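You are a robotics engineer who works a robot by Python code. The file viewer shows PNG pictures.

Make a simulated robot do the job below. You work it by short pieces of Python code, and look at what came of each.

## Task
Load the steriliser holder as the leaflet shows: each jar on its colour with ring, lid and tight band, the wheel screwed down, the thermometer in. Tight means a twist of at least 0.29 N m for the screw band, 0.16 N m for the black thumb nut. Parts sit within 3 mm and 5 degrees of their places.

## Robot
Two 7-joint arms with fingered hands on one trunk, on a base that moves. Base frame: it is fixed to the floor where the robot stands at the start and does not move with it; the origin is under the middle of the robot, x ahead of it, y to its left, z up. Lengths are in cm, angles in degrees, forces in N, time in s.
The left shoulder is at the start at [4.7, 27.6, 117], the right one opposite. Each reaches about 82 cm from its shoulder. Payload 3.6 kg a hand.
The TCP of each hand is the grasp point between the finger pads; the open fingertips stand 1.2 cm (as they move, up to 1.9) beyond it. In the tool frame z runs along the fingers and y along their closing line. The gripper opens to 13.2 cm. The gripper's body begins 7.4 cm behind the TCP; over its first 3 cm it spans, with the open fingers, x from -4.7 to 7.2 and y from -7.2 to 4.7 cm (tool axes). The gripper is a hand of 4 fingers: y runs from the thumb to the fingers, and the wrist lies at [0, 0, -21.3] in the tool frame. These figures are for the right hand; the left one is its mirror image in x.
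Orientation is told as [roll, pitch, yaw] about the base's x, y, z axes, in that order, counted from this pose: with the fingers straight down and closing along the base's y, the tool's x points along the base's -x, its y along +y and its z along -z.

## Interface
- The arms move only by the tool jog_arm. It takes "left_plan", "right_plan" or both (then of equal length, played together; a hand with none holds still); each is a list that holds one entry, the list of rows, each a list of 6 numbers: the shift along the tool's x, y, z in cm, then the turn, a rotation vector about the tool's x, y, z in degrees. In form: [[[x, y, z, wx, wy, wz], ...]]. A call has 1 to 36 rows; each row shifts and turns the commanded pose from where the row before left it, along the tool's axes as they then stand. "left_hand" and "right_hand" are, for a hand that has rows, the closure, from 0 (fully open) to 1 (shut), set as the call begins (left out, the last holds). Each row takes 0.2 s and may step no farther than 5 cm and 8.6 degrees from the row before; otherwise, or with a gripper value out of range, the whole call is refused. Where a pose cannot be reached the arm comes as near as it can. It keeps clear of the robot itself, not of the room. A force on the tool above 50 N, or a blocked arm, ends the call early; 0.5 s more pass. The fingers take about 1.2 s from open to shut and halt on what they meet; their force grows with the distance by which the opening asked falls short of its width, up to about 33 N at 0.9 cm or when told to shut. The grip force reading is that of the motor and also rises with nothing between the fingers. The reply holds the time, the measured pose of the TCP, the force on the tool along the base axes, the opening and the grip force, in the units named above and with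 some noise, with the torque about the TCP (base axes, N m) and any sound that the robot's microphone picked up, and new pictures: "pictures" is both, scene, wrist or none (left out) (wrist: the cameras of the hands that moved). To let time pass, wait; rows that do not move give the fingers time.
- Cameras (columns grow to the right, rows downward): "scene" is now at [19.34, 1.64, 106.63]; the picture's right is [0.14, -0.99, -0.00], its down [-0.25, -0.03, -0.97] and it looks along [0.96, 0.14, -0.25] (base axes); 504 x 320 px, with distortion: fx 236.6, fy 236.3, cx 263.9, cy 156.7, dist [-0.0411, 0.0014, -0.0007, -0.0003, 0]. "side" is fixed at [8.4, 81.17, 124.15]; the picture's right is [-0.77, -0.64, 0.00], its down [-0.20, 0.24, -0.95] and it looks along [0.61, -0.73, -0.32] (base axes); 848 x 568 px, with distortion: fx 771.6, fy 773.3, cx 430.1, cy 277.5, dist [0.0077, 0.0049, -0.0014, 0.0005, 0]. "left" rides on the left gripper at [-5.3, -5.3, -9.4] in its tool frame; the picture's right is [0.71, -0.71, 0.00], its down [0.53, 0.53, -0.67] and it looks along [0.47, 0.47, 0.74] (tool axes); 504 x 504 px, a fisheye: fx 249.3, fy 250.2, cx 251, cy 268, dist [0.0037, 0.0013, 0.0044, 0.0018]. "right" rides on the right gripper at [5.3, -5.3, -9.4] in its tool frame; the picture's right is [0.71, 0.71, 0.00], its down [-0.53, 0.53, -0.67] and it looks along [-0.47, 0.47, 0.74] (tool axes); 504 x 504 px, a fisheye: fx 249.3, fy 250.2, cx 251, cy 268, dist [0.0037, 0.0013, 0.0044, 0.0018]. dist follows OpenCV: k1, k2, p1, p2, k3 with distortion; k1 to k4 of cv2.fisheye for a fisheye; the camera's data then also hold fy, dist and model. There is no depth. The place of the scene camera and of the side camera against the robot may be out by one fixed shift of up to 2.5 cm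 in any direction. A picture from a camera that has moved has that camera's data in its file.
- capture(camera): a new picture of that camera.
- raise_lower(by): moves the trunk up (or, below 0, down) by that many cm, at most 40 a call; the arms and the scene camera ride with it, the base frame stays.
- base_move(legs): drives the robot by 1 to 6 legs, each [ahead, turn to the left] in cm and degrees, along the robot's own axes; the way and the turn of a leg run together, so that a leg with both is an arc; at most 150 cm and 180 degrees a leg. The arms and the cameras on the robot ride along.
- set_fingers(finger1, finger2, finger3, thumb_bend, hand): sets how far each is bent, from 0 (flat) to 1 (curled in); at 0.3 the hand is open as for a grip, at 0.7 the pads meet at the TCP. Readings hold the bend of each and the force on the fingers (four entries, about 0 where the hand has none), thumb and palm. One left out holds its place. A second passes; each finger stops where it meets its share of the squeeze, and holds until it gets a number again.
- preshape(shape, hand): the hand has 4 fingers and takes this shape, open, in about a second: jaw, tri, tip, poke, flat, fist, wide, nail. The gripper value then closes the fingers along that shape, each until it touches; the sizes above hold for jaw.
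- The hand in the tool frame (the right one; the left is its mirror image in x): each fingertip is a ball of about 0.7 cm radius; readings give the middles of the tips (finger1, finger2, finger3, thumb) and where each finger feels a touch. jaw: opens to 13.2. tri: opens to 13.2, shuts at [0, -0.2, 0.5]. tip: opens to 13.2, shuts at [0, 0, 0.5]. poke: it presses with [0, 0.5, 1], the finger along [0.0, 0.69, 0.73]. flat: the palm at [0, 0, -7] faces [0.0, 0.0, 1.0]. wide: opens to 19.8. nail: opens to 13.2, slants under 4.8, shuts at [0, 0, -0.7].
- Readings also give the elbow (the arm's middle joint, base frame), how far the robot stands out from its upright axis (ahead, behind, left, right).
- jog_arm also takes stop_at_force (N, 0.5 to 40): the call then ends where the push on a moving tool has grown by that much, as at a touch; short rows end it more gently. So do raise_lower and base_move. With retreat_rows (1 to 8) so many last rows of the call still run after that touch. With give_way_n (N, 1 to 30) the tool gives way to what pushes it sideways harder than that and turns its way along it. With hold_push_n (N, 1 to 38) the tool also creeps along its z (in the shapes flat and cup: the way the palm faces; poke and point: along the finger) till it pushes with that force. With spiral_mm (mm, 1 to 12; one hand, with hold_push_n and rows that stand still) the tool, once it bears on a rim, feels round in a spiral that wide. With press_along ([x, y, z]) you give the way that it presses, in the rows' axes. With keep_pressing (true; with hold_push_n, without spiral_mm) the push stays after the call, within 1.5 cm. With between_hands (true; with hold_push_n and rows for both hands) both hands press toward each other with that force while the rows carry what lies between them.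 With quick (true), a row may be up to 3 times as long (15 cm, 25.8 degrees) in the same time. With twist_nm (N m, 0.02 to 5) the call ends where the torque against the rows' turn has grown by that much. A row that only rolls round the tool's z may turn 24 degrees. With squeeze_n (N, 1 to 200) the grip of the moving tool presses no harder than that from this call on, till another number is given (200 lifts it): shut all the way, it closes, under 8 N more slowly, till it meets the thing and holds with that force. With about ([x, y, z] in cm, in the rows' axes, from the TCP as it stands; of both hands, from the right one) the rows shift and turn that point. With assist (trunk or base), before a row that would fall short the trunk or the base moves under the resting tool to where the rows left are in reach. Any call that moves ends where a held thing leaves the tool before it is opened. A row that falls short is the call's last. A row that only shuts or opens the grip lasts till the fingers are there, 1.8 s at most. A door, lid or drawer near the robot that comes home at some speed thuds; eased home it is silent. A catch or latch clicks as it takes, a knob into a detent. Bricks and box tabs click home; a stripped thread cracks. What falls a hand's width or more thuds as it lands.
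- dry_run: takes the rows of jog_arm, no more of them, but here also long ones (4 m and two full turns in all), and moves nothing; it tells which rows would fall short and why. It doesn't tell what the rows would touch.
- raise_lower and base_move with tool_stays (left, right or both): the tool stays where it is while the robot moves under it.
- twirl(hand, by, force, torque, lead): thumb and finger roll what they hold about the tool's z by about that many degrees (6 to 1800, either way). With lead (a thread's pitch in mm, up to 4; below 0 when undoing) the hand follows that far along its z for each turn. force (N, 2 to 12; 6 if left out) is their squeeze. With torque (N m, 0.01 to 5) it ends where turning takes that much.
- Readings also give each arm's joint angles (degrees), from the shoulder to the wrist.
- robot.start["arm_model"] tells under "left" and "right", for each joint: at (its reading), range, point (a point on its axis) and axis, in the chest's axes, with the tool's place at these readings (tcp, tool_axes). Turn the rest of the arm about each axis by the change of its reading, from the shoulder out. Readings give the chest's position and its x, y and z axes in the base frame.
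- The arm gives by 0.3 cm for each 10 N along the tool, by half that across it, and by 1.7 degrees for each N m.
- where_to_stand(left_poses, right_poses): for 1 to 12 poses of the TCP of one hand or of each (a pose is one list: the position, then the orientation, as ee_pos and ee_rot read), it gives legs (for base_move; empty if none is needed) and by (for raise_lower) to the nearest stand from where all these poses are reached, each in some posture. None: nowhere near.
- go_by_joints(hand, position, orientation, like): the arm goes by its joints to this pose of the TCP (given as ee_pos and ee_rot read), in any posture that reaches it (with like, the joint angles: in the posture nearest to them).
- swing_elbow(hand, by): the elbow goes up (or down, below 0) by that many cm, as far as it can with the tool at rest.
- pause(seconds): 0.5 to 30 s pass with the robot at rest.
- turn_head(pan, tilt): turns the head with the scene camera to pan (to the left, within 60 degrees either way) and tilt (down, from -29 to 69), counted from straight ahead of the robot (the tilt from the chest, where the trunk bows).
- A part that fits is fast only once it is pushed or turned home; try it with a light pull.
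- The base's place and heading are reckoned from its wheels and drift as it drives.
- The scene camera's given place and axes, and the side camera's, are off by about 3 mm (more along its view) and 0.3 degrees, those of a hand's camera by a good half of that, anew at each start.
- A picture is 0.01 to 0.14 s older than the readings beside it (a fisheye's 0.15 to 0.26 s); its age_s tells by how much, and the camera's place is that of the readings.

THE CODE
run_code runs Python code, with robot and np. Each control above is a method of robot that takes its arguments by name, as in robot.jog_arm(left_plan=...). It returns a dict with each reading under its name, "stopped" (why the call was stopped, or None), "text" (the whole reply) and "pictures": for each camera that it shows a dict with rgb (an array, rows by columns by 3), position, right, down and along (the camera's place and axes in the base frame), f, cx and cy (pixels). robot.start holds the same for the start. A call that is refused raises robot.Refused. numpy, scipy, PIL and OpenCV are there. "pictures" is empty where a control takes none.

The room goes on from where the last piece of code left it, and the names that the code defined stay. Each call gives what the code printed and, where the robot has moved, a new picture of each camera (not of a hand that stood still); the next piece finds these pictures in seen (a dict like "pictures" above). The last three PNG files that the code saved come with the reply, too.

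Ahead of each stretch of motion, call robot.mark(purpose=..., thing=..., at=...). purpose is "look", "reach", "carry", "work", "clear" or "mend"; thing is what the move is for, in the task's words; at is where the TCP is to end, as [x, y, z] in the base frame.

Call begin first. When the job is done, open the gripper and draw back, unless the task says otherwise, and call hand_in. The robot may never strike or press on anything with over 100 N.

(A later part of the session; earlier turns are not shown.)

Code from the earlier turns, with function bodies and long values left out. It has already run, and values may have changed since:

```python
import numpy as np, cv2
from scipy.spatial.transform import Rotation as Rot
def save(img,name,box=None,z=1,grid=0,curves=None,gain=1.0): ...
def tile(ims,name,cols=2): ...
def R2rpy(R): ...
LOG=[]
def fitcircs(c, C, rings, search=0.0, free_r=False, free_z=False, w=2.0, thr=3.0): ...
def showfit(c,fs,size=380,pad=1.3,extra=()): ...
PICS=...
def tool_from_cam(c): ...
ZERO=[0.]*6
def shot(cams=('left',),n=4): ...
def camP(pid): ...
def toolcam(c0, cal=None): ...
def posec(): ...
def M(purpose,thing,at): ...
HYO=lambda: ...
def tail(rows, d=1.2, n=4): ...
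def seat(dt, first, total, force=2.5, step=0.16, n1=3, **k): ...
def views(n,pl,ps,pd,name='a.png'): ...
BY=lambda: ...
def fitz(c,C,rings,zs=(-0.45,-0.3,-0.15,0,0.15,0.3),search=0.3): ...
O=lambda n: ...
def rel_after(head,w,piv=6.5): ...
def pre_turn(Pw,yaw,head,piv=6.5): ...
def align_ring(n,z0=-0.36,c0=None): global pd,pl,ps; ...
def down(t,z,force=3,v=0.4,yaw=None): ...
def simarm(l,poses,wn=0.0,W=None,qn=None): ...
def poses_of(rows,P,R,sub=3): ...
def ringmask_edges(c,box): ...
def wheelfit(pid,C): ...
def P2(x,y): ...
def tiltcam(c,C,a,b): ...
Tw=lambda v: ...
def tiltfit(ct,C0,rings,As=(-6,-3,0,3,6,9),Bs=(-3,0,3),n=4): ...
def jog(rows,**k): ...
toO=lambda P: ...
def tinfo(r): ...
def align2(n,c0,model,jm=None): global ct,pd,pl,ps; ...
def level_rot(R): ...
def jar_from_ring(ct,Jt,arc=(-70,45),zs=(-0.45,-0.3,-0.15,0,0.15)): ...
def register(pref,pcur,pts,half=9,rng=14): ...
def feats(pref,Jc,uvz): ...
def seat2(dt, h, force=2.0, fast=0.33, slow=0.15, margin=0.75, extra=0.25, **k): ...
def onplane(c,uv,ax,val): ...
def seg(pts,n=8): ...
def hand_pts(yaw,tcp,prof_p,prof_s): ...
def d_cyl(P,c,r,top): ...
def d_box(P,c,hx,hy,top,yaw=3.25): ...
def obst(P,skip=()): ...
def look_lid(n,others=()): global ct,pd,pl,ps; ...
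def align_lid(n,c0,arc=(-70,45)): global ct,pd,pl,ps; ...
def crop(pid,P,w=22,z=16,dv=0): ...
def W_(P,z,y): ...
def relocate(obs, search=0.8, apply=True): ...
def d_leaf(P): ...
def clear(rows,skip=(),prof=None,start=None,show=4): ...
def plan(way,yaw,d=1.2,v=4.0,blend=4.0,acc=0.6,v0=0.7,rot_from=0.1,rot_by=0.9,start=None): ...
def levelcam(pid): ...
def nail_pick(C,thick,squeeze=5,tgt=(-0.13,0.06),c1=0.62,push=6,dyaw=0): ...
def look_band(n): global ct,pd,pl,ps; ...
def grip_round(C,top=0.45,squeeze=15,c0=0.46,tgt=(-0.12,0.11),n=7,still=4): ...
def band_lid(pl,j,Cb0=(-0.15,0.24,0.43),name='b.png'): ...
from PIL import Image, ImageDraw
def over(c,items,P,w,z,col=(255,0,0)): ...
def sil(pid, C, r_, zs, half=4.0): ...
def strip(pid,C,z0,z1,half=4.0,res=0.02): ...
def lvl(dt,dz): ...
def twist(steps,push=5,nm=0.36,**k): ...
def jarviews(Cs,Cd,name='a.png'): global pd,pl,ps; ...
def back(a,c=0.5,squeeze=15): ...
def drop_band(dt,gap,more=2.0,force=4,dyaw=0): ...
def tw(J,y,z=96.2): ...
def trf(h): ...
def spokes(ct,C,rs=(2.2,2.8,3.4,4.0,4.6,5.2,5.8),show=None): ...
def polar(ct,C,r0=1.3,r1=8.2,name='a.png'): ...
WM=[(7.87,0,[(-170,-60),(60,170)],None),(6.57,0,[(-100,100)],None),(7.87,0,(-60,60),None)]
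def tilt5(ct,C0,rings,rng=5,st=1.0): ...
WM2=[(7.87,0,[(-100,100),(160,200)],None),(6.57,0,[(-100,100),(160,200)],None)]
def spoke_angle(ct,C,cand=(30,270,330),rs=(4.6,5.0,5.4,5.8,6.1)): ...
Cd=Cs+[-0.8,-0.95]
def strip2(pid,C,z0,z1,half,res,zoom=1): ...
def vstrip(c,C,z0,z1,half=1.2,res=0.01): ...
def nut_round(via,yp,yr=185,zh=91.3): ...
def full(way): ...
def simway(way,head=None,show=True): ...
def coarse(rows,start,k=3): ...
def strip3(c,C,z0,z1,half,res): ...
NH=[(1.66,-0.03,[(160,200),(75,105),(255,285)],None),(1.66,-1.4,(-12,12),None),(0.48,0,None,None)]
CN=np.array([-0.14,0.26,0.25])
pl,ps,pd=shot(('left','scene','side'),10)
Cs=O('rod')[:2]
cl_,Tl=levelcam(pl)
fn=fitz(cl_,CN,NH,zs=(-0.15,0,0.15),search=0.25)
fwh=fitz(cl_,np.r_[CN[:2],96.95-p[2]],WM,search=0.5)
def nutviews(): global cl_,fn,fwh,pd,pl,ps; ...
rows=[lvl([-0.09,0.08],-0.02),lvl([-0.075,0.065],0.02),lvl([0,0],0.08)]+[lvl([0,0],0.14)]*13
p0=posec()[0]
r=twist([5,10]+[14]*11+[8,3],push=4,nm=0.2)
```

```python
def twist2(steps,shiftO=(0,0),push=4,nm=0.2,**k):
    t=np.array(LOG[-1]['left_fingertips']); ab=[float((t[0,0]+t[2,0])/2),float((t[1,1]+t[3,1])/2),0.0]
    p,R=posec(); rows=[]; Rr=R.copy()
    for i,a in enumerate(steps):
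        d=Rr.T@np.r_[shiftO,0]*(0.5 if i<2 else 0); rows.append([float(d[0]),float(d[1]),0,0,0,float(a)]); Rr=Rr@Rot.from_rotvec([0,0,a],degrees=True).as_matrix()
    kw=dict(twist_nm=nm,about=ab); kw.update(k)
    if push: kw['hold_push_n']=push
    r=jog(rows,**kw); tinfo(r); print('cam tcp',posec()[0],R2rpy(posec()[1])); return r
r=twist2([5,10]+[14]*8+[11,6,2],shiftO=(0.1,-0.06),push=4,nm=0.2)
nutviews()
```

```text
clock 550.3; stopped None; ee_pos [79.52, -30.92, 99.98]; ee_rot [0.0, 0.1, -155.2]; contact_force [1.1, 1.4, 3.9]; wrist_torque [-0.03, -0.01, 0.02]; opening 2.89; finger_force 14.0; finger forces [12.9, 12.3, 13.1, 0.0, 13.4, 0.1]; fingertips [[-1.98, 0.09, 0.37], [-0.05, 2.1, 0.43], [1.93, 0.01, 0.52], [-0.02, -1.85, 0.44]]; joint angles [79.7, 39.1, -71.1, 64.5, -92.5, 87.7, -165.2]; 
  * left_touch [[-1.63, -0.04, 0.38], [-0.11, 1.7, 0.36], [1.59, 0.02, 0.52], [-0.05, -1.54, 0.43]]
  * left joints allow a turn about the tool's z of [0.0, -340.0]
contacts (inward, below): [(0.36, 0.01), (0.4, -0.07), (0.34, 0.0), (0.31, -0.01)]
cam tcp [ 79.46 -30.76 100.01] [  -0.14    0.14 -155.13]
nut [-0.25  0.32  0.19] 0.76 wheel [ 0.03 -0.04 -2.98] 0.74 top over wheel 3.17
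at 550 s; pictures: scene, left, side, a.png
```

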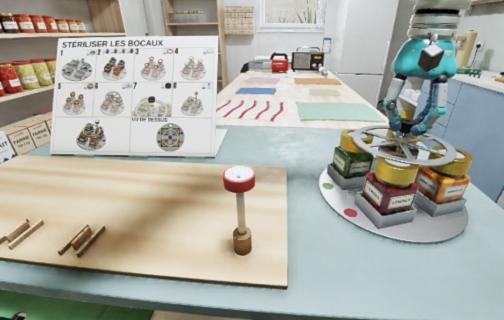

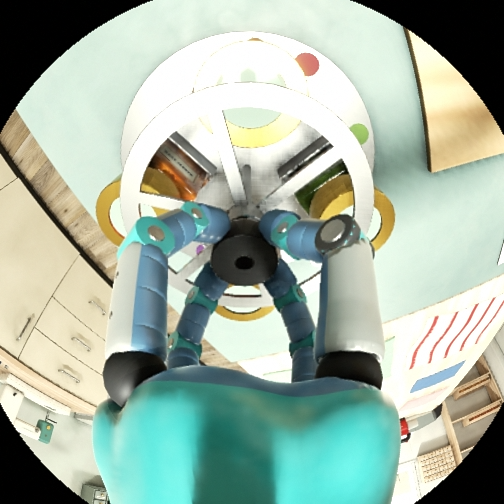

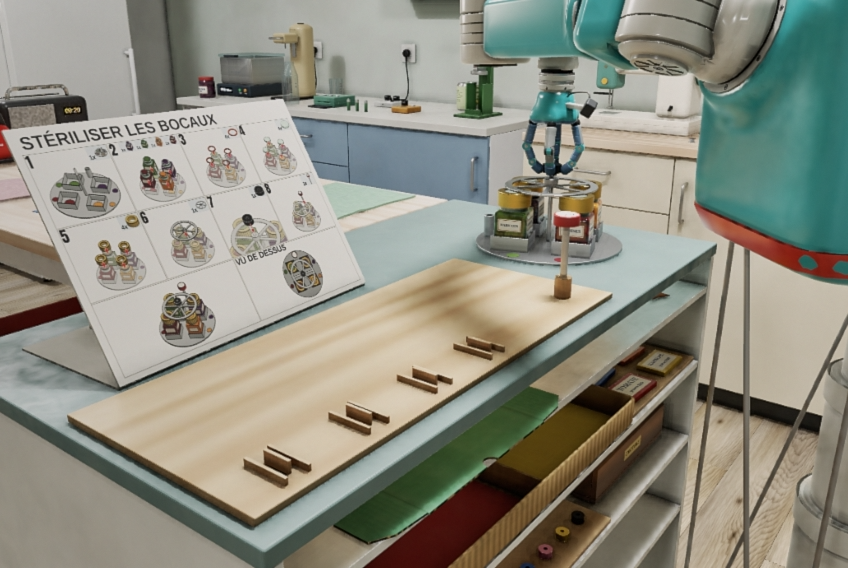

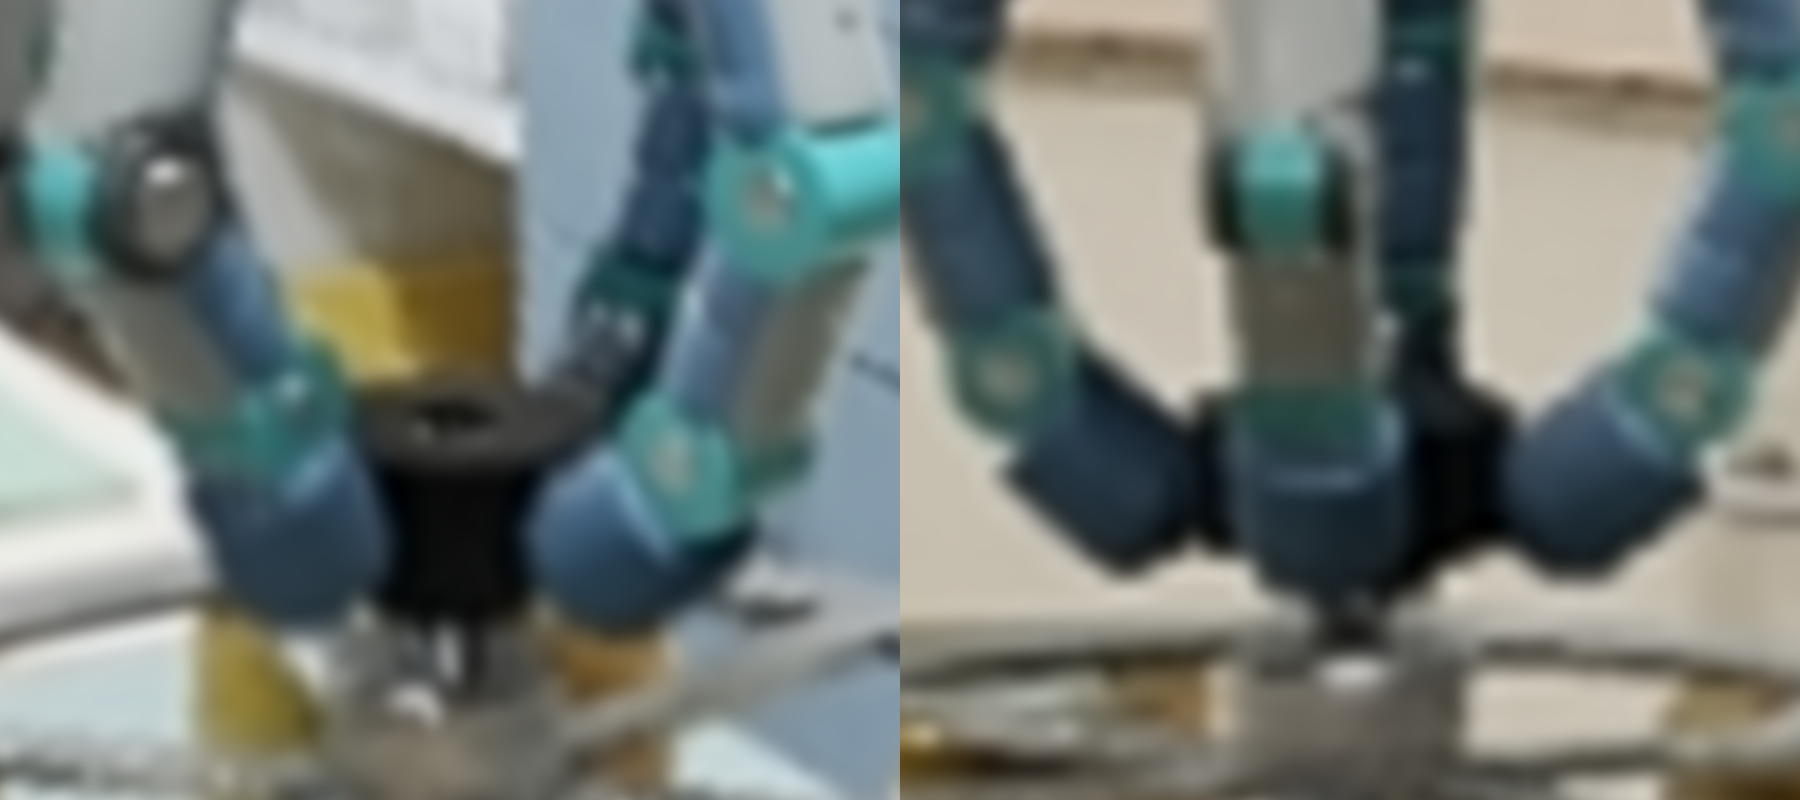

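```python
def back2(a,c=0.68,squeeze=14,dz=0.0):
    r=jog([ZERO],show=False,left_hand=c); print('opened',r['clock'],r['left_opening'],r['left_finger forces'],r['left_contact_force'])
    n=int(np.ceil((a-12)/23.5))+1; w=np.r_[0.5,np.ones(n-2),0.5]; w=w/w.sum()*a
    if w.max()>23.9: n+=1; w=np.r_[0.5,np.ones(n-2),0.5]; w=w/w.sum()*a
    r=jog([[0,0,0,0,0,-float(x)] for x in w],show=False); print('back',r['clock'],r['left_ee_pos'],r['left_ee_rot'],r['left_finger forces'],r['left_contact_force'],r['left_joint angles'][6])
    global pdo; pdo=shot(('side',),10)
    r=jog([[0,0,float(dz),0,0,0],ZERO,ZERO] if dz else [ZERO],left_hand=1.0,squeeze_n=squeeze); tinfo(r); return r
r=back2(326)
def gapview(pids,name='a.png'):
    ims=[]
    for q in pids:
        im,_=strip2(q,Cd,96.5,101.5,2.5,0.008); d=ImageDraw.Draw(im)
        for z in np.arange(96.5,101.5,0.25): Y=(101.5-z)/0.008; d.line([(0,Y),(25 if abs(z-round(z))<0.01 else 10,Y)],fill=(255,0,0))
        ims.append(im)
    tile(ims,name,3)
gapview(['side139',pdo])
```

```text
opened 552.0 4.12 [0.0, 0.1, 0.1, 0.1, 0.1, 0.0] [0.1, 0.2, 0.0]
back 555.5 [79.52, -30.89, 99.74] [0.2, -0.1, 171.4] [0.0, 0.1, 0.0, 0.1, 0.1, 0.0] [-0.1, 0.9, 0.3] 161.1
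clock 556.6; stopped None; ee_pos [79.56, -30.91, 99.77]; ee_rot [0.1, -0.1, 171.3]; contact_force [-0.7, -1.2, -0.6]; wrist_torque [0.0, 0.0, -0.02]; opening 2.5; finger_force 14.6; finger forces [10.6, 11.8, 10.0, 0.0, 11.1, 0.1]; fingertips [[-1.95, -0.02, 0.52], [0.03, 2.0, 0.57], [2.03, 0.0, 0.5], [-0.04, -1.88, 0.48]]; joint angles [75.7, 37.7, -63.7, 64.6, -98.5, 91.2, 160.8]; 
  * left_mean force [0.1, 0.3, 0.37]
  * left_touch [[-1.52, 0.03, 0.52], [0.01, 1.58, 0.64], [1.56, -0.03, 0.49], [0.02, -1.48, 0.52]]
  * right_mean force [0.22, 0.02, 0.25]
  * left joints allow a turn about the tool's z of [330.0, -10.0]
contacts (inward, below): [(0.43, 0.0), (0.42, 0.07), (0.47, -0.01), (0.4, 0.04)]
at 557 s; pictures: scene, left, side, a.png
```

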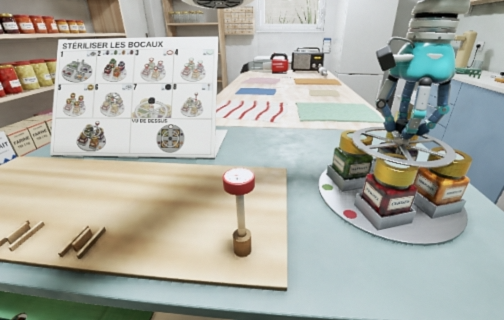

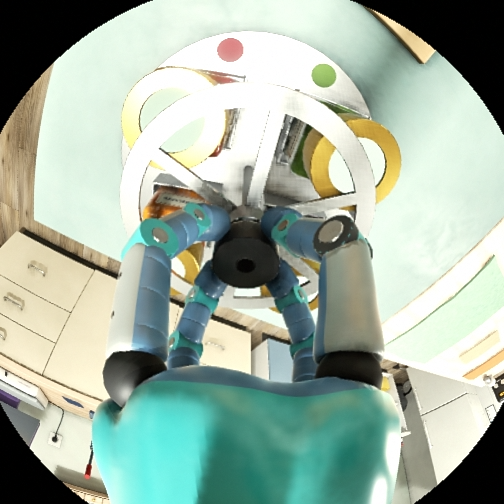

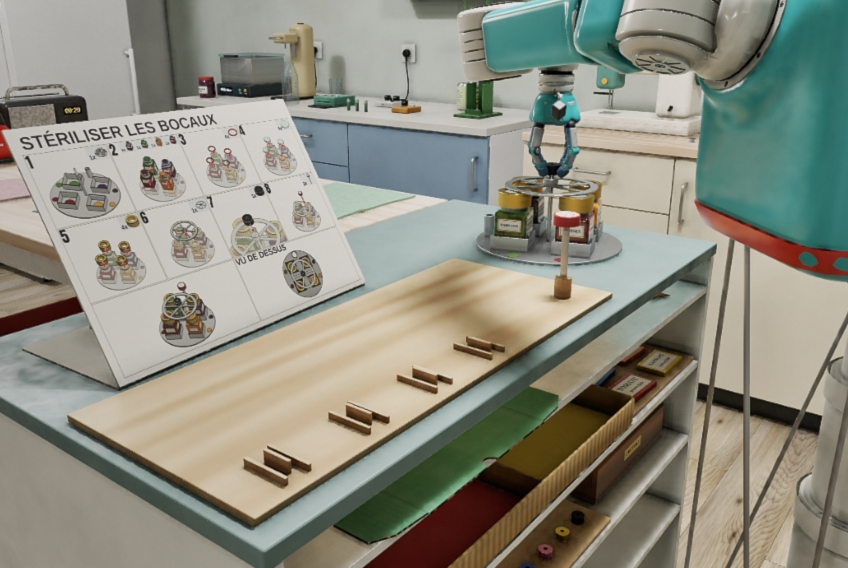

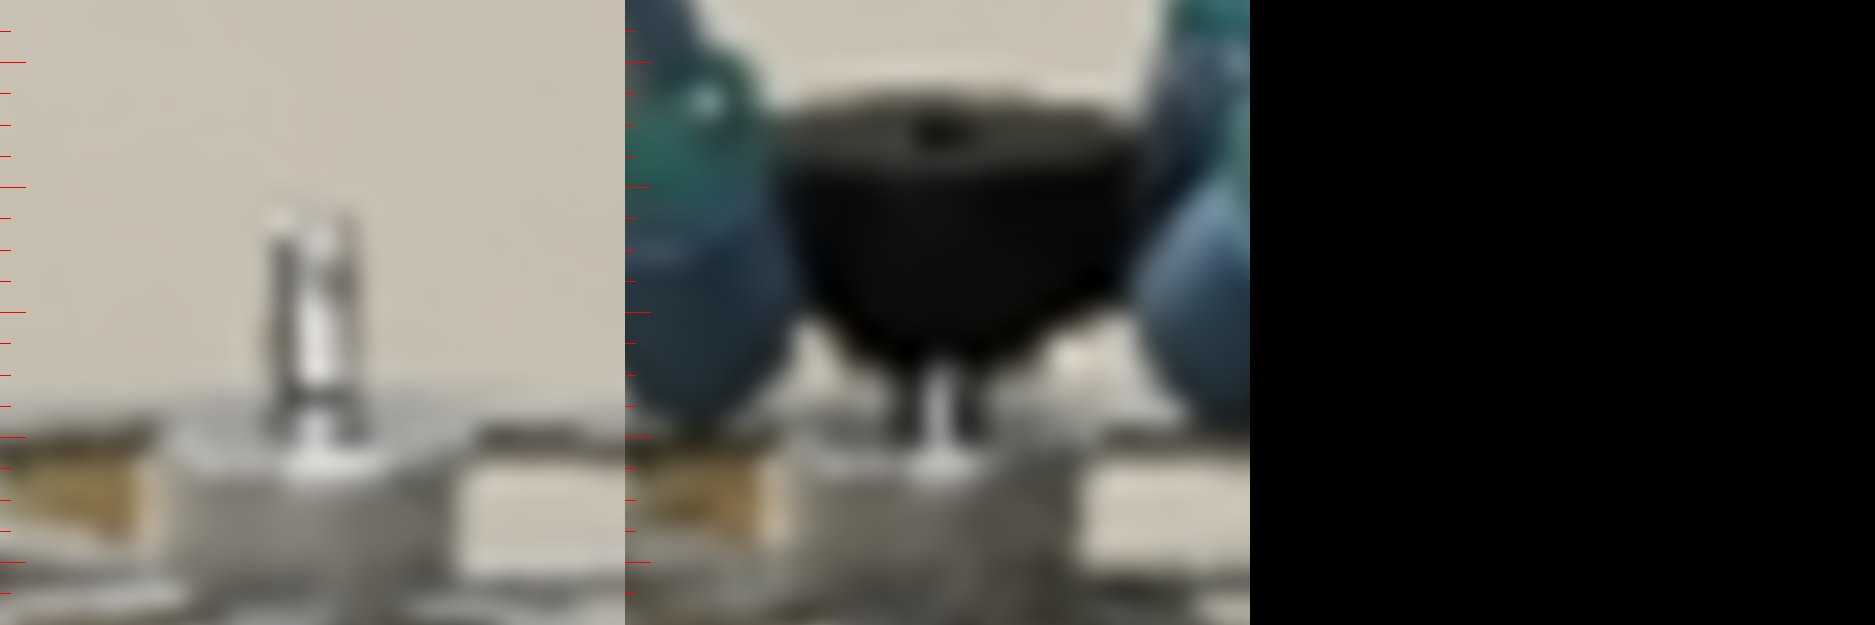

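```python
def back2(a,c=0.68,squeeze=14,up=0.0):
    r=jog([ZERO],show=False,left_hand=c); print('opened',r['clock'],r['left_opening'],r['left_finger forces'],r['left_contact_force'])
    n=int(np.ceil((a-12)/23.5))+1; w=np.r_[0.5,np.ones(n-2),0.5]; w=w/w.sum()*a
    if w.max()>23.9: n+=1; w=np.r_[0.5,np.ones(n-2),0.5]; w=w/w.sum()*a
    rows=[[0,0,0,0,0,-float(x)] for x in w]
    if up: rows[0]=[0,0,-float(up),0,0,-8.0]; rows.append([0,0,0,0,0,-float(w[0]-8)]); rows[-2:]=sorted(rows[-2:],key=lambda q:q[5])
    r=jog(rows,show=False); print('back',r['clock'],r['left_ee_pos'],r['left_ee_rot'],r['left_finger forces'],r['left_contact_force'],r['left_joint angles'][6])
    global pdo,plo; plo,pdo=shot(('left','side'),10)
    r=jog([ZERO],left_hand=1.0,squeeze_n=squeeze); tinfo(r); return r
pdo1=pdo
r=twist2([7,14]+[20]*14+[15,8,3],push=2,nm=0.22)
if not r['stopped']:
    r=back2(327,up=0.3)
    gapview(['side139',pdo1,pdo])
```

```text
clock 560.7; stopped None; ee_pos [79.41, -31.02, 99.47]; ee_rot [0.2, 0.0, -155.9]; contact_force [1.7, -1.5, 1.4]; wrist_torque [0.01, -0.03, 0.03]; opening 2.56; finger_force 14.1; finger forces [12.8, 14.3, 13.5, 0.0, 13.9, 0.0]; fingertips [[-1.95, -0.02, 0.52], [0.06, 1.97, 0.44], [2.03, 0.0, 0.5], [-0.04, -1.88, 0.48]]; joint angles [79.5, 39.3, -72.3, 65.1, -92.1, 86.2, -165.6]; 
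  * left_touch [[-1.53, -0.06, 0.55], [0.03, 1.59, 0.48], [1.57, -0.03, 0.53], [-0.02, -1.51, 0.44]]
  * left joints allow a turn about the tool's z of [0.0, -340.0]
contacts (inward, below): [(0.42, 0.03), (0.38, 0.04), (0.46, 0.03), (0.37, -0.04)]
cam tcp [ 79.36 -30.83  99.58] [   0.27    0.04 -155.87]
opened 561.9 4.12 [0.1, 0.0, 0.0, 0.0, 0.0, 0.0] [-0.1, -0.4, -0.1]
back 565.5 [79.48, -30.97, 99.7] [0.0, -0.3, 171.2] [0.0, 0.0, 0.1, 0.1, 0.0, 0.0] [-0.2, 0.3, -0.1] 161.1
clock 566.6; stopped None; ee_pos [79.42, -30.97, 99.59]; ee_rot [0.1, -0.3, 171.1]; contact_force [-0.2, 0.1, 0.6]; wrist_torque [0.02, -0.03, -0.07]; opening 2.8; finger_force 9.3; finger forces [5.9, 7.2, 6.4, 0.0, 7.5, 0.0]; fingertips [[-1.84, -0.02, 0.51], [0.03, 2.1, 0.5], [2.16, -0.04, 0.43], [0.02, -2.1, 0.53]]; joint angles [77.6, 38.3, -67.3, 64.6, -95.5, 89.5, 160.9]; 
  * left_mean force [0.15, -0.12, 0.12]
  * left_touch [[-1.52, 0.07, 0.52], [0.08, 1.58, 0.5], [1.77, -0.05, 0.5], [-0.04, -1.72, 0.56]]
  * right_mean force [-0.34, -0.1, 0.08]
  * left joints allow a turn about the tool's z of [330.0, -10.0]
contacts (inward, below): [(0.32, 0.01), (0.52, 0.0), (0.39, 0.07), (0.38, 0.03)]
at 567 s; pictures: scene, left, side, a.png
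```

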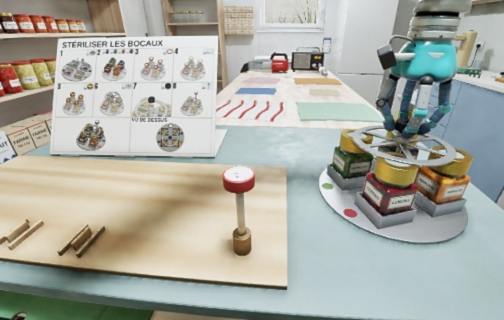

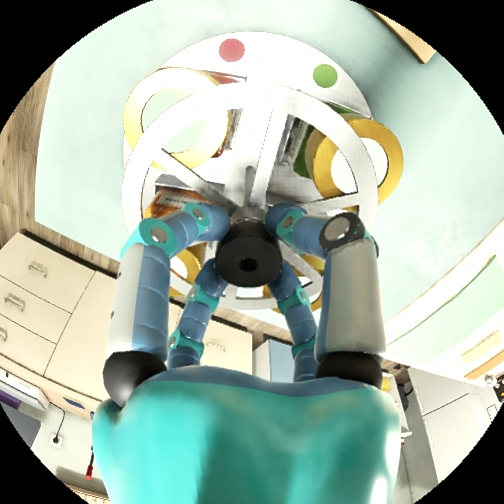

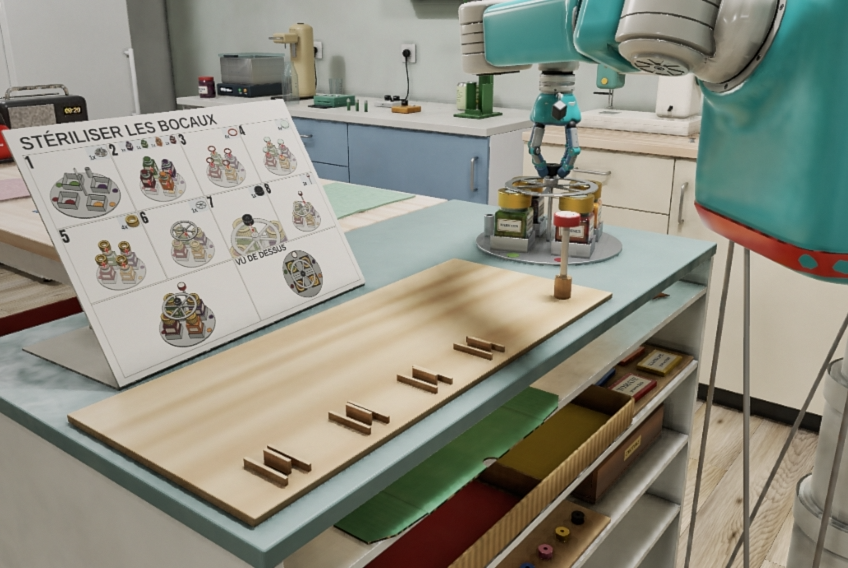

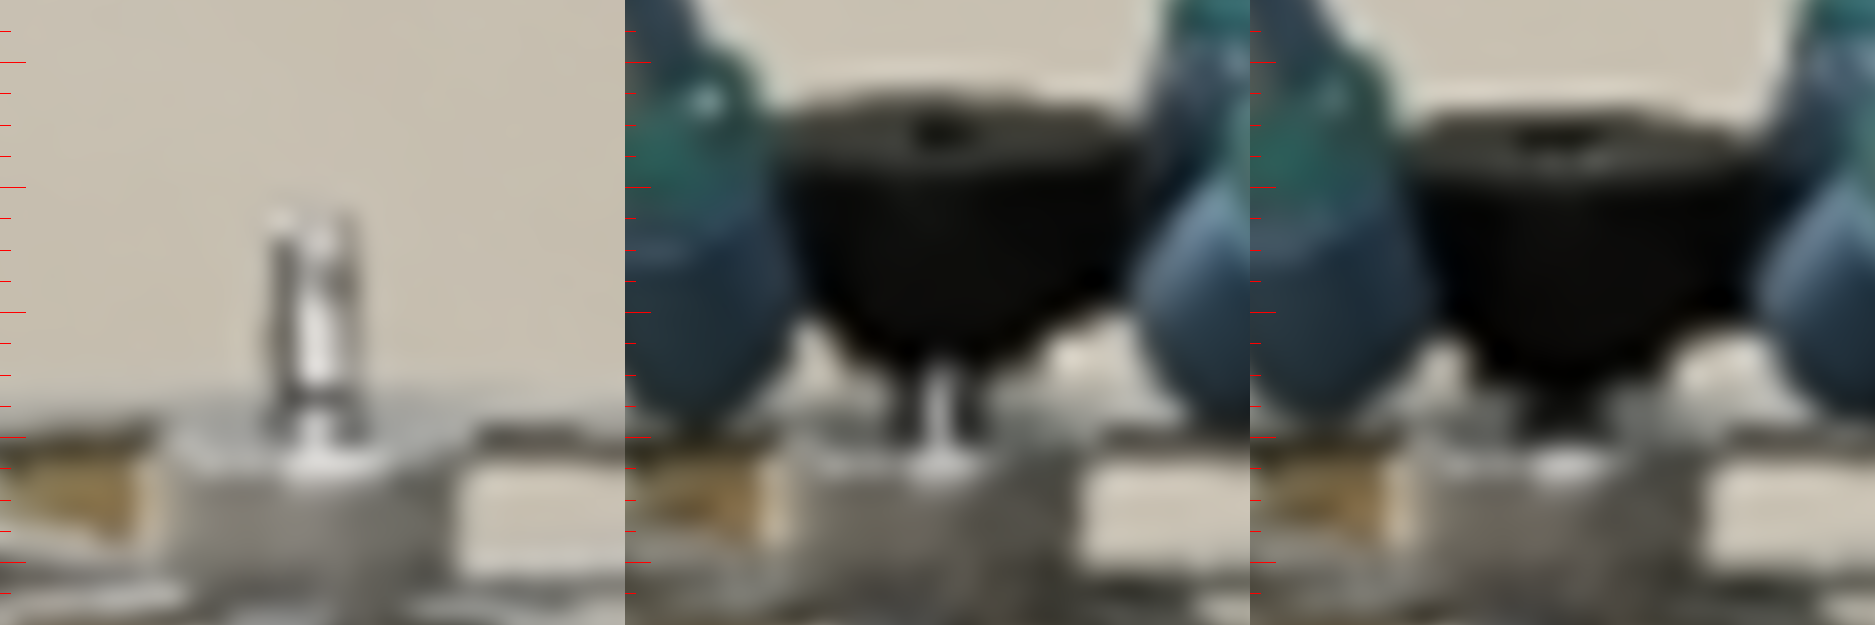

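```python
pdo2=pdo; views_=[]
for k in range(2):
    r=twist2([8,17]+[23.5]*12+[13,5,2],push=2,nm=0.2,squeeze_n=9,shiftO=tuple(np.clip(np.array(LOG[-1].get('left_mean force',[0,0,0])[:2])*0.02,-0.05,0.05)))
    if r['stopped']: break
    r=back2(327,up=0.15,squeeze=9,c=0.69); views_.append(pdo)
gapview([pdo2]+views_)
```

```text
clock 570.9; stopped None; ee_pos [79.53, -30.97, 99.52]; ee_rot [-0.3, 0.0, -156.0]; contact_force [-0.1, 1.4, 2.1]; wrist_torque [0.02, 0.02, 0.09]; opening 2.74; finger_force 8.8; finger forces [5.4, 6.0, 6.5, 0.1, 7.2, 0.0]; fingertips [[-1.84, -0.02, 0.51], [0.03, 2.1, 0.5], [2.16, -0.04, 0.43], [0.02, -2.1, 0.53]]; joint angles [80.3, 38.8, -73.0, 63.9, -91.2, 86.5, -166.0]; 
  * left_touch [[-1.45, 0.08, 0.5], [0.16, 1.6, 0.44], [1.8, -0.19, 0.54], [-0.09, -1.72, 0.51]]
  * left joints allow a turn about the tool's z of [0.0, -340.0]
contacts (inward, below): [(0.39, -0.01), (0.5, -0.06), (0.36, 0.11), (0.38, -0.02)]
cam tcp [ 79.36 -30.96  99.48] [  -0.3    -0.02 -155.82]
opened 572.0 3.96 [0.1, 0.0, 0.0, 0.1, 0.0, 0.1] [0.5, 0.5, -0.1]
back 575.5 [79.5, -31.11, 99.63] [0.1, -0.1, 171.2] [0.2, 0.0, 0.1, 0.0, 0.1, 0.0] [-0.2, 0.1, 0.0] 161.1
clock 576.8; stopped None; ee_pos [79.53, -31.08, 99.6]; ee_rot [0.1, -0.1, 171.1]; contact_force [0.2, -0.3, 0.2]; wrist_torque [0.0, -0.05, -0.01]; opening 2.83; finger_force 8.8; finger forces [7.1, 8.5, 7.2, 0.1, 9.9, 0.1]; fingertips [[-2.11, -0.05, 0.5], [0.02, 2.01, 0.6], [2.12, -0.02, 0.57], [0.06, -2.22, 0.63]]; joint angles [79.1, 38.7, -70.6, 64.2, -93.0, 87.5, 160.9]; 
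  * left_mean force [0.07, 0.05, 0.2]
  * left_touch [[-1.7, -0.08, 0.49], [-0.05, 1.61, 0.5], [1.69, -0.15, 0.47], [-0.02, -1.82, 0.57]]
  * right_mean force [0.04, -0.05, -0.05]
  * left joints allow a turn about the tool's z of [330.0, -10.0]
contacts (inward, below): [(0.41, -0.01), (0.4, -0.1), (0.43, -0.1), (0.4, -0.06)]
clock 581.1; stopped None; ee_pos [79.5, -31.08, 99.48]; ee_rot [-0.1, 0.0, -155.7]; contact_force [1.0, -0.4, 1.6]; wrist_torque [-0.02, 0.01, 0.03]; opening 2.93; finger_force 9.3; finger forces [7.6, 9.1, 7.9, 0.0, 9.9, 0.0]; fingertips [[-2.11, -0.05, 0.5], [0.02, 2.01, 0.6], [2.12, -0.02, 0.57], [-0.03, -2.15, 0.43]]; joint angles [80.5, 39.1, -73.9, 64.1, -90.7, 85.7, -166.0]; 
  * left_touch [[-1.73, 0.05, 0.52], [0.19, 1.7, 0.48], [1.69, -0.15, 0.48], [0.03, -1.75, 0.46]]
  * left joints allow a turn about the tool's z of [0.0, -340.0]
contacts (inward, below): [(0.38, 0.02), (0.31, -0.12), (0.43, -0.09), (0.4, 0.03)]
cam tcp [ 79.4  -31.04  99.42] [   0.03    0.03 -155.83]
opened 582.2 3.87 [0.0, 0.0, 0.0, 0.0, 0.0, 0.0] [0.9, -0.1, -0.2]
back 585.8 [79.53, -31.06, 99.38] [0.1, -0.1, 171.6] [0.0, 0.1, 0.1, 0.0, 0.0, 0.1] [-0.3, -0.2, 0.6] 161.3
clock 587.0; stopped None; ee_pos [79.56, -31.07, 99.33]; ee_rot [0.1, -0.1, 171.5]; contact_force [-0.7, 0.4, -1.3]; wrist_torque [0.0, -0.01, 0.04]; opening 2.92; finger_force 9.0; finger forces [7.2, 7.7, 7.7, 0.1, 8.5, 0.0]; fingertips [[-2.04, -0.03, 0.52], [0.06, 1.99, 0.52], [2.02, 0.0, 0.51], [0.02, -2.07, 0.55]]; joint angles [79.8, 39.0, -72.6, 64.2, -91.7, 86.4, 161.3]; 
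  * left_mean force [0.04, 0.33, 0.19]
  * left_touch [[-1.66, -0.15, 0.59], [-0.12, 1.67, 0.56], [1.6, 0.08, 0.54], [0.14, -1.6, 0.46]]
  * right_mean force [0.18, 0.08, 0.19]
  * left joints allow a turn about the tool's z of [330.0, -10.0]
contacts (inward, below): [(0.38, 0.07), (0.33, 0.04), (0.42, 0.03), (0.47, -0.09)]
at 587 s; pictures: scene, left, side, a.png
```

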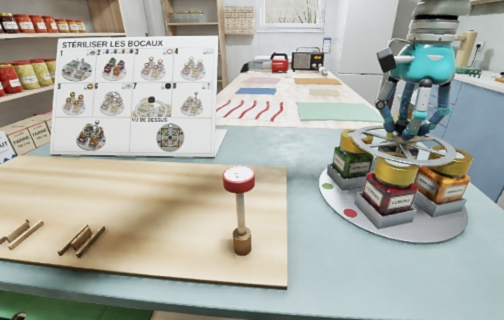

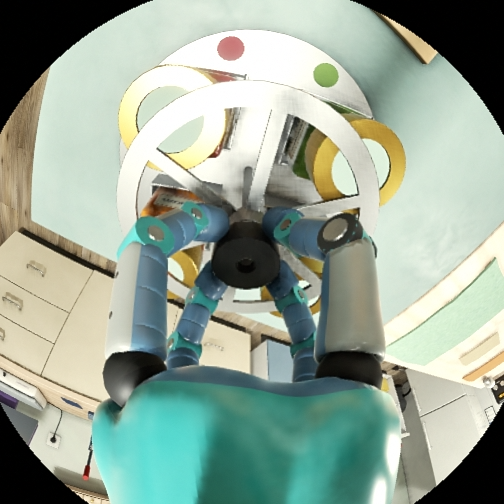

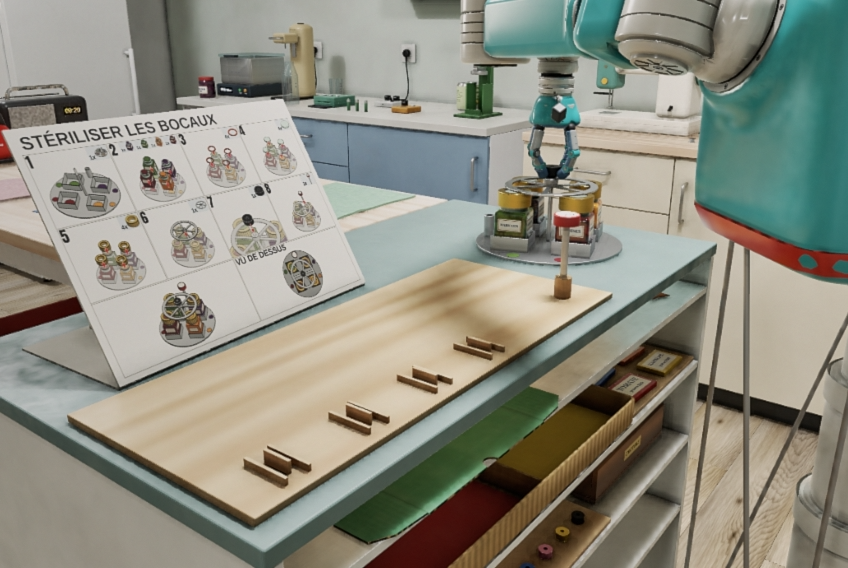

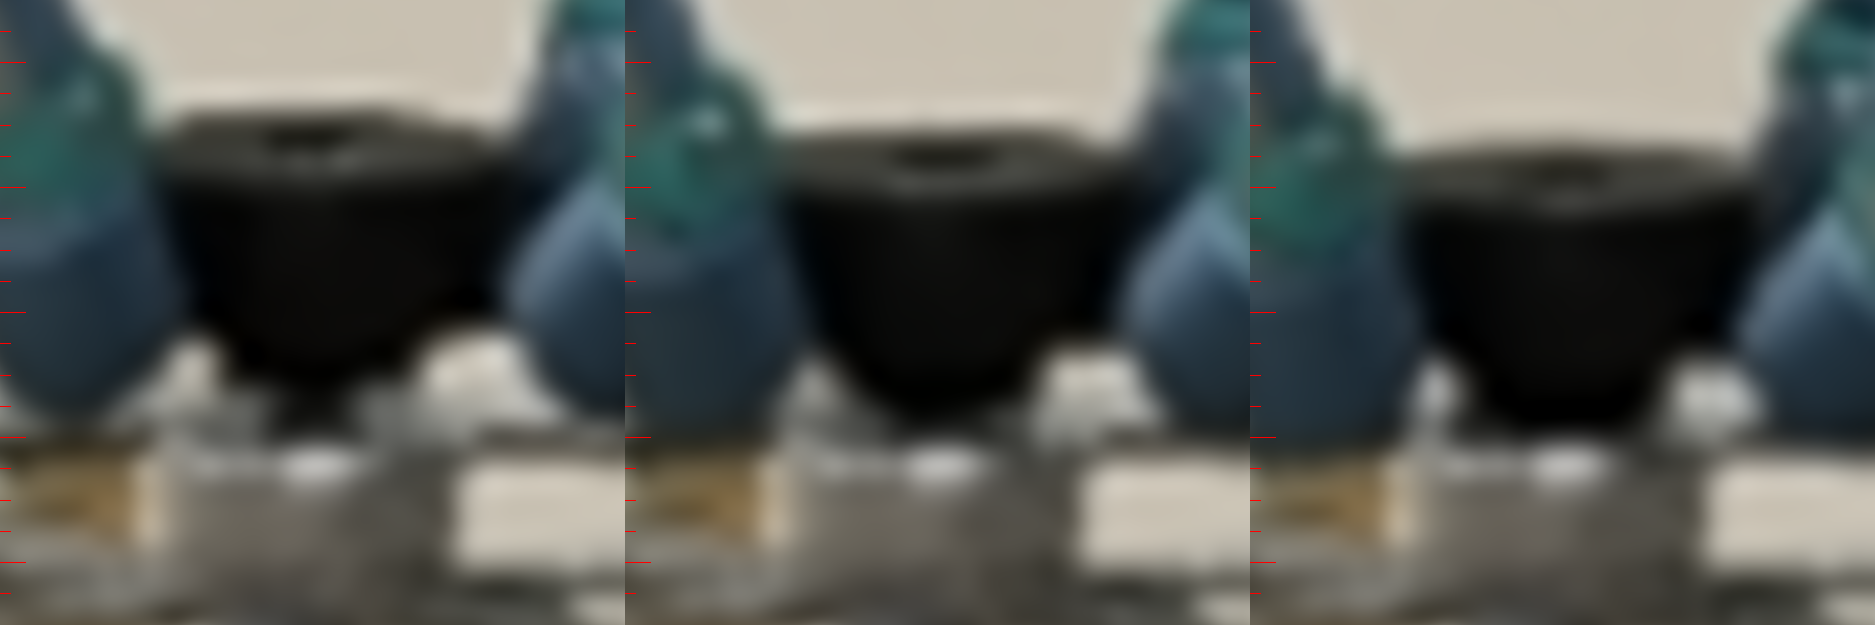

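```python
pdo3=pdo
r=twist2([7,14]+[18]*16+[11,5,2],push=2,nm=0.2,squeeze_n=9)
if not r['stopped']:
    r=back2(327,up=0.22,squeeze=9,c=0.69)
    gapview(['side139',pdo3,pdo])
    ct=toolcam(PICS[plo][0]); f_=fitcircs(ct,np.array([-0.05,0.1,0.55]),[(1.63,-0.03,(80,280),None),(0.47,0,None,None)],search=0.3,free_z=True); print(f_['C'],f_['inl'])
    showfit(ct,[f_],900,2.6).save('b.png')
```

```text
clock 590.1; stopped stopped in row 13 (left hand): the torque grew by the amount asked; the commanded pose is now the measured one; ee_pos [79.39, -31.07, 99.22]; ee_rot [0.1, 0.0, -17.5]; contact_force [-1.5, -0.3, 0.9]; wrist_torque [0.0, 0.05, -0.12]; opening 2.97; finger_force 8.8; finger forces [7.6, 8.2, 6.9, 0.1, 8.4, 0.1]; fingertips [[-2.23, 0.06, 0.51], [0.02, 1.94, 0.44], [1.86, 0.02, 0.41], [-0.01, -2.2, 0.49]]; joint angles [80.4, 39.3, -74.0, 64.7, -90.8, 85.6, -27.3]; 
  * left_touch [[-1.71, -0.07, 0.48], [-0.14, 1.59, 0.4], [1.45, 0.08, 0.39], [0.09, -1.69, 0.49]]
  * left joints allow a turn about the tool's z of [140.0, -200.0]
  * stopped in row 13 (left hand) the torque grew by the amount asked; the commanded pose is now the measured one
contacts (inward, below): [(0.52, -0.03), (0.35, -0.04), (0.41, -0.02), (0.51, 0.0)]
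cam tcp [ 79.45 -30.86  99.27] [  0.14  -0.05 -17.62]
at 590 s; pictures: scene, left, side
```

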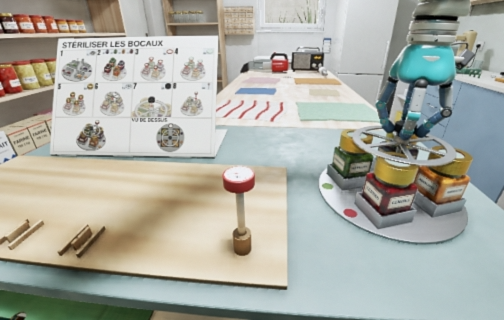

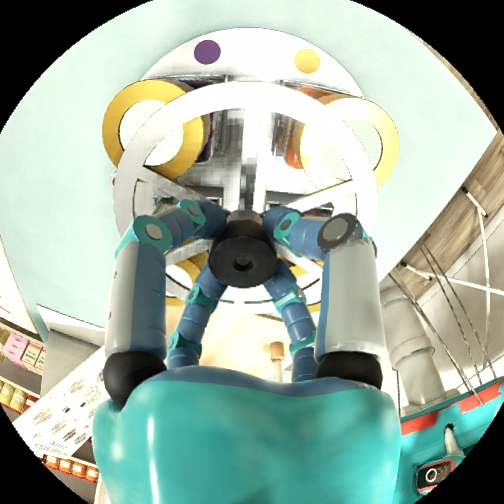

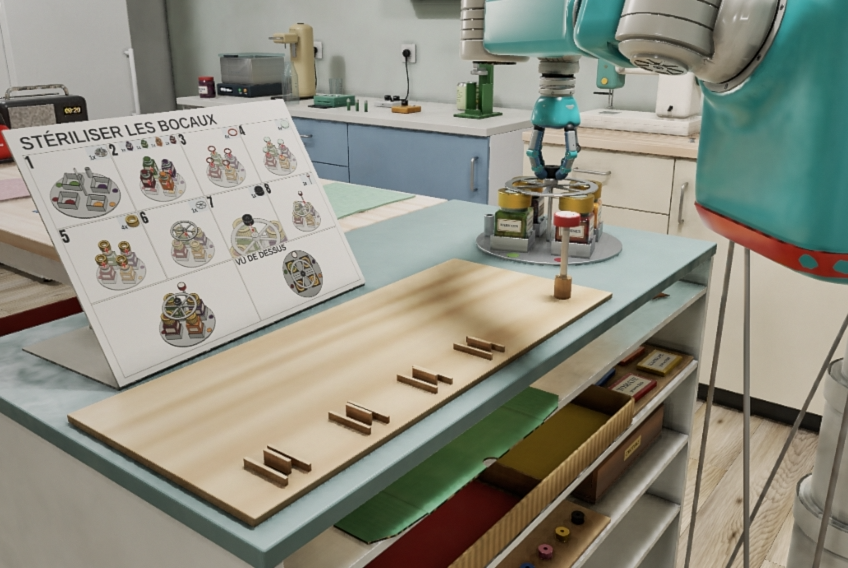

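```python
pl,ps,pd=shot(('left','scene','side'),10)
gapview(['side139',pdo3,pd])
def wheel_check(pl,cands=None):
    cl_,Tl=levelcam(pl); p,R=tool_from_cam(PICS[pl][0]); y=R2rpy(R)[2]
    fw=fitz(cl_,Tl('rod')*[1,1,0]+[0,0,96.95-p[2]],WM2,search=0.6); Cw=fw['C']
    c0=[(HYO()+90+60*k-y)%360 for k in range(6)]; c0=[a for a in c0 if abs((a-315+180)%360-180)<80]
    sa=spoke_angle(cl_,Cw,cand=c0); print('wheel',Cw,'%.2f'%fw['inl'],'spokes minus nominal',np.round(sa-np.array(c0),1))
    return cl_,fw
cl_,fw=wheel_check(pl); polar(cl_,fw['C'],name='b.png'); print('nominal',[(round((HYO()+90+60*k+17.6)%360,1)) for k in range(6)])
```

```text
wheel [ 0.14  0.05 -2.31] 0.73 spokes minus nominal [0.3 0.  0.5]
nominal [np.float64(130.3), np.float64(190.3), np.float64(250.3), np.float64(310.3), np.float64(10.3), np.float64(70.3)]
at 590 s; pictures: a.png, b.png
```

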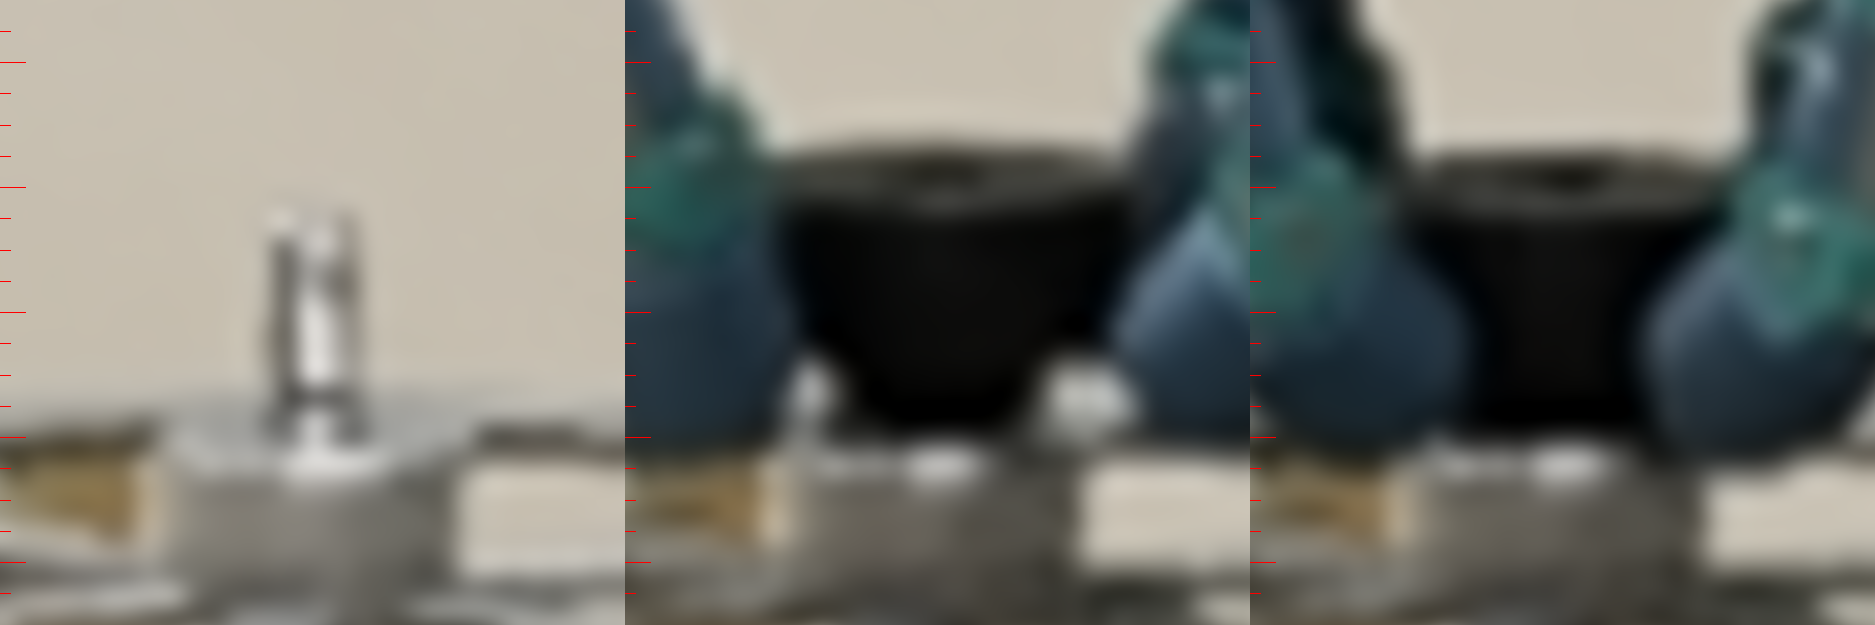

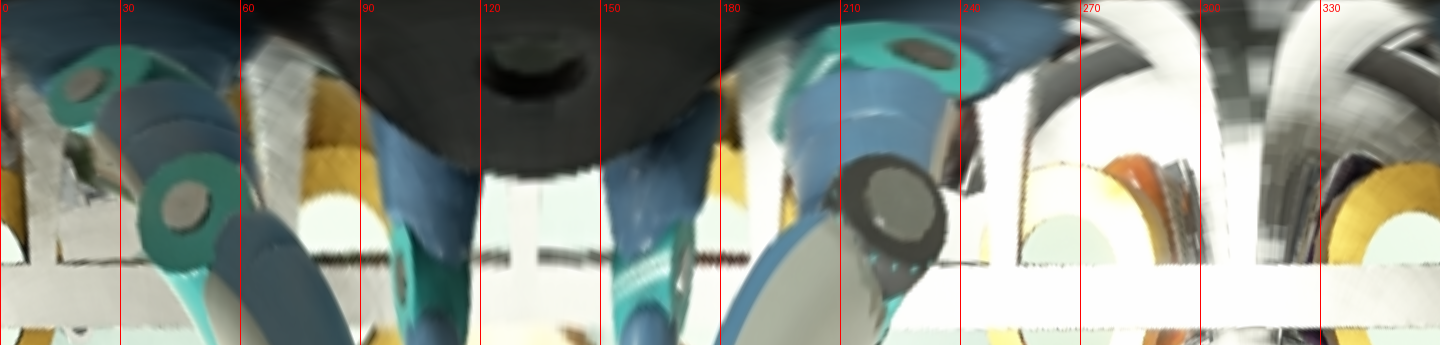

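```python
r=twist2([1.5]*16,push=0,nm=0.37,squeeze_n=14)
print(r['text'][:200]); print([k for k in r if 'sound' in k or 'heard' in k])
```

```text
clock 591.7; stopped stopped in row 4 (left hand): the torque grew by the amount asked; the commanded pose is now the measured one; ee_pos [79.4, -31.06, 99.22]; ee_rot [0.1, 0.1, -21.1]; contact_force [-1.9, -1.1, 1.0]; wrist_torque [-0.04, 0.0, 0.3]; opening 2.89; finger_force 13.9; finger forces [14.3, 14.0, 11.8, 0.0, 15.5, 0.1]; fingertips [[-2.23, 0.06, 0.51], [-0.04, 2.05, 0.55], [1.83, 0.07, 0.52], [-0.04, -1.99, 0.5]]; joint angles [80.4, 39.3, -74.0, 64.6, -90.7, 85.5, -31.1]; 
  * left_touch [[-1.81, -0.1, 0.59], [-0.1, 1.58, 0.47], [1.56, 0.11, 0.53], [0.03, -1.79, 0.51]]
  * left joints allow a turn about the tool's z of [140.0, -200.0]
  * stopped in row 4 (left hand) the torque grew by the amount asked; the commanded pose is now the measured one
contacts (inward, below): [(0.42, 0.08), (0.47, -0.08), (0.27, 0.01), (0.2, 0.01)]
cam tcp [ 79.32 -31.03  99.28] [  0.12   0.07 -21.23]
clock: 591.7
left_ee_pos: [79.4, -31.06, 99.22]
left_ee_rot: [0.1, 0.1, -21.1]
left_contact_force: [-1.9, -1.1, 1.0]
left_wrist_torque: [-0.04, 0.0, 0.3]
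left_opening: 2.89
left_finger_force: 13.9
lef
[]
at 592 s; pictures: scene, left, side
```

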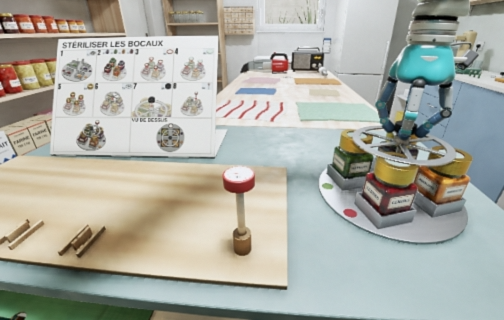

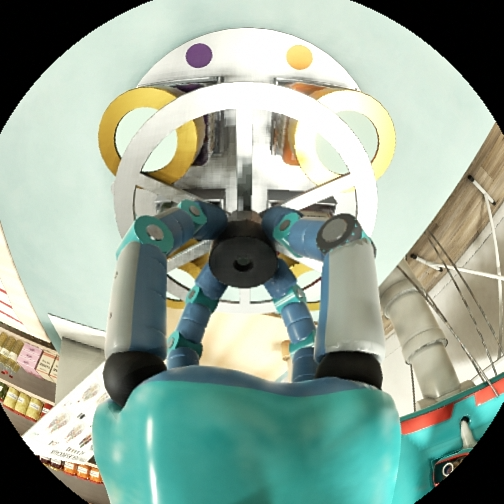

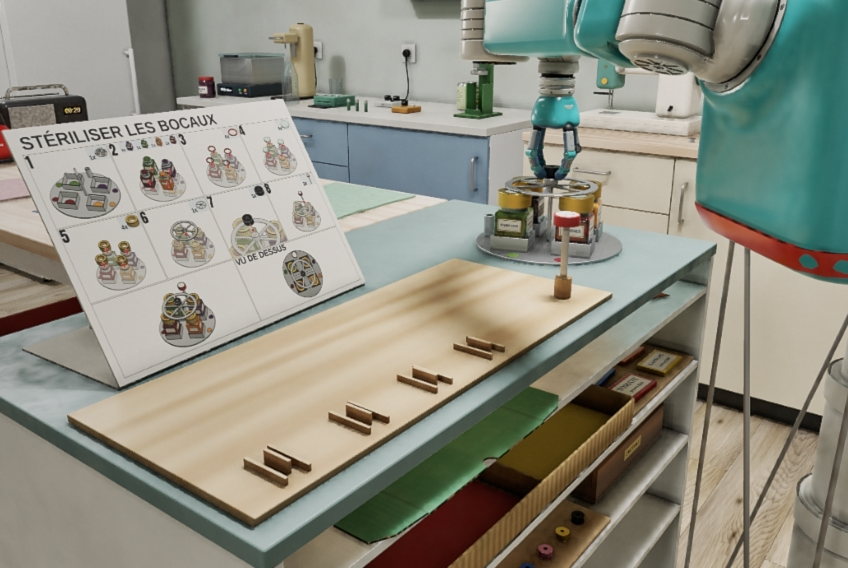

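```python
pl,ps,pd=shot(('left','scene','side'),16)
c=camP(pd)
ims=[save(c,None,(275,243,330,303),12),save(c,None,(152,277,222,352),9.6),save(c,None,(283,180,333,240),12)]
tile(ims,'a.png',3)
print([k for k in PICS if k.startswith('left')][:60])
cs=camP(ps); tile([save(cs,None,(150,118,192,156),18),save(cs,None,(218,160,260,198),18)],'b.png',2)
```

```text
['left0', 'left1', 'left2', 'left4', 'left6', 'left7', 'left8', 'left9', 'left10', 'left11', 'left12', 'left13', 'left14', 'left15', 'left16', 'left17', 'left18', 'left19', 'left20', 'left21', 'left22', 'left23', 'left24', 'left25', 'left26', 'left27', 'left28', 'left29', 'left30', 'left31', 'left32', 'left33', 'left34', 'left35', 'left36', 'left37', 'left38', 'left39', 'left40', 'left41', 'left42', 'left43', 'left44', 'left45', 'left46', 'left47', 'left48', 'left49', 'left50', 'left51', 'left52', 'left53', 'left54', 'left55', 'left56', 'left57', 'left58', 'left59', 'left60', 'left61']
at 592 s; pictures: b.png
```

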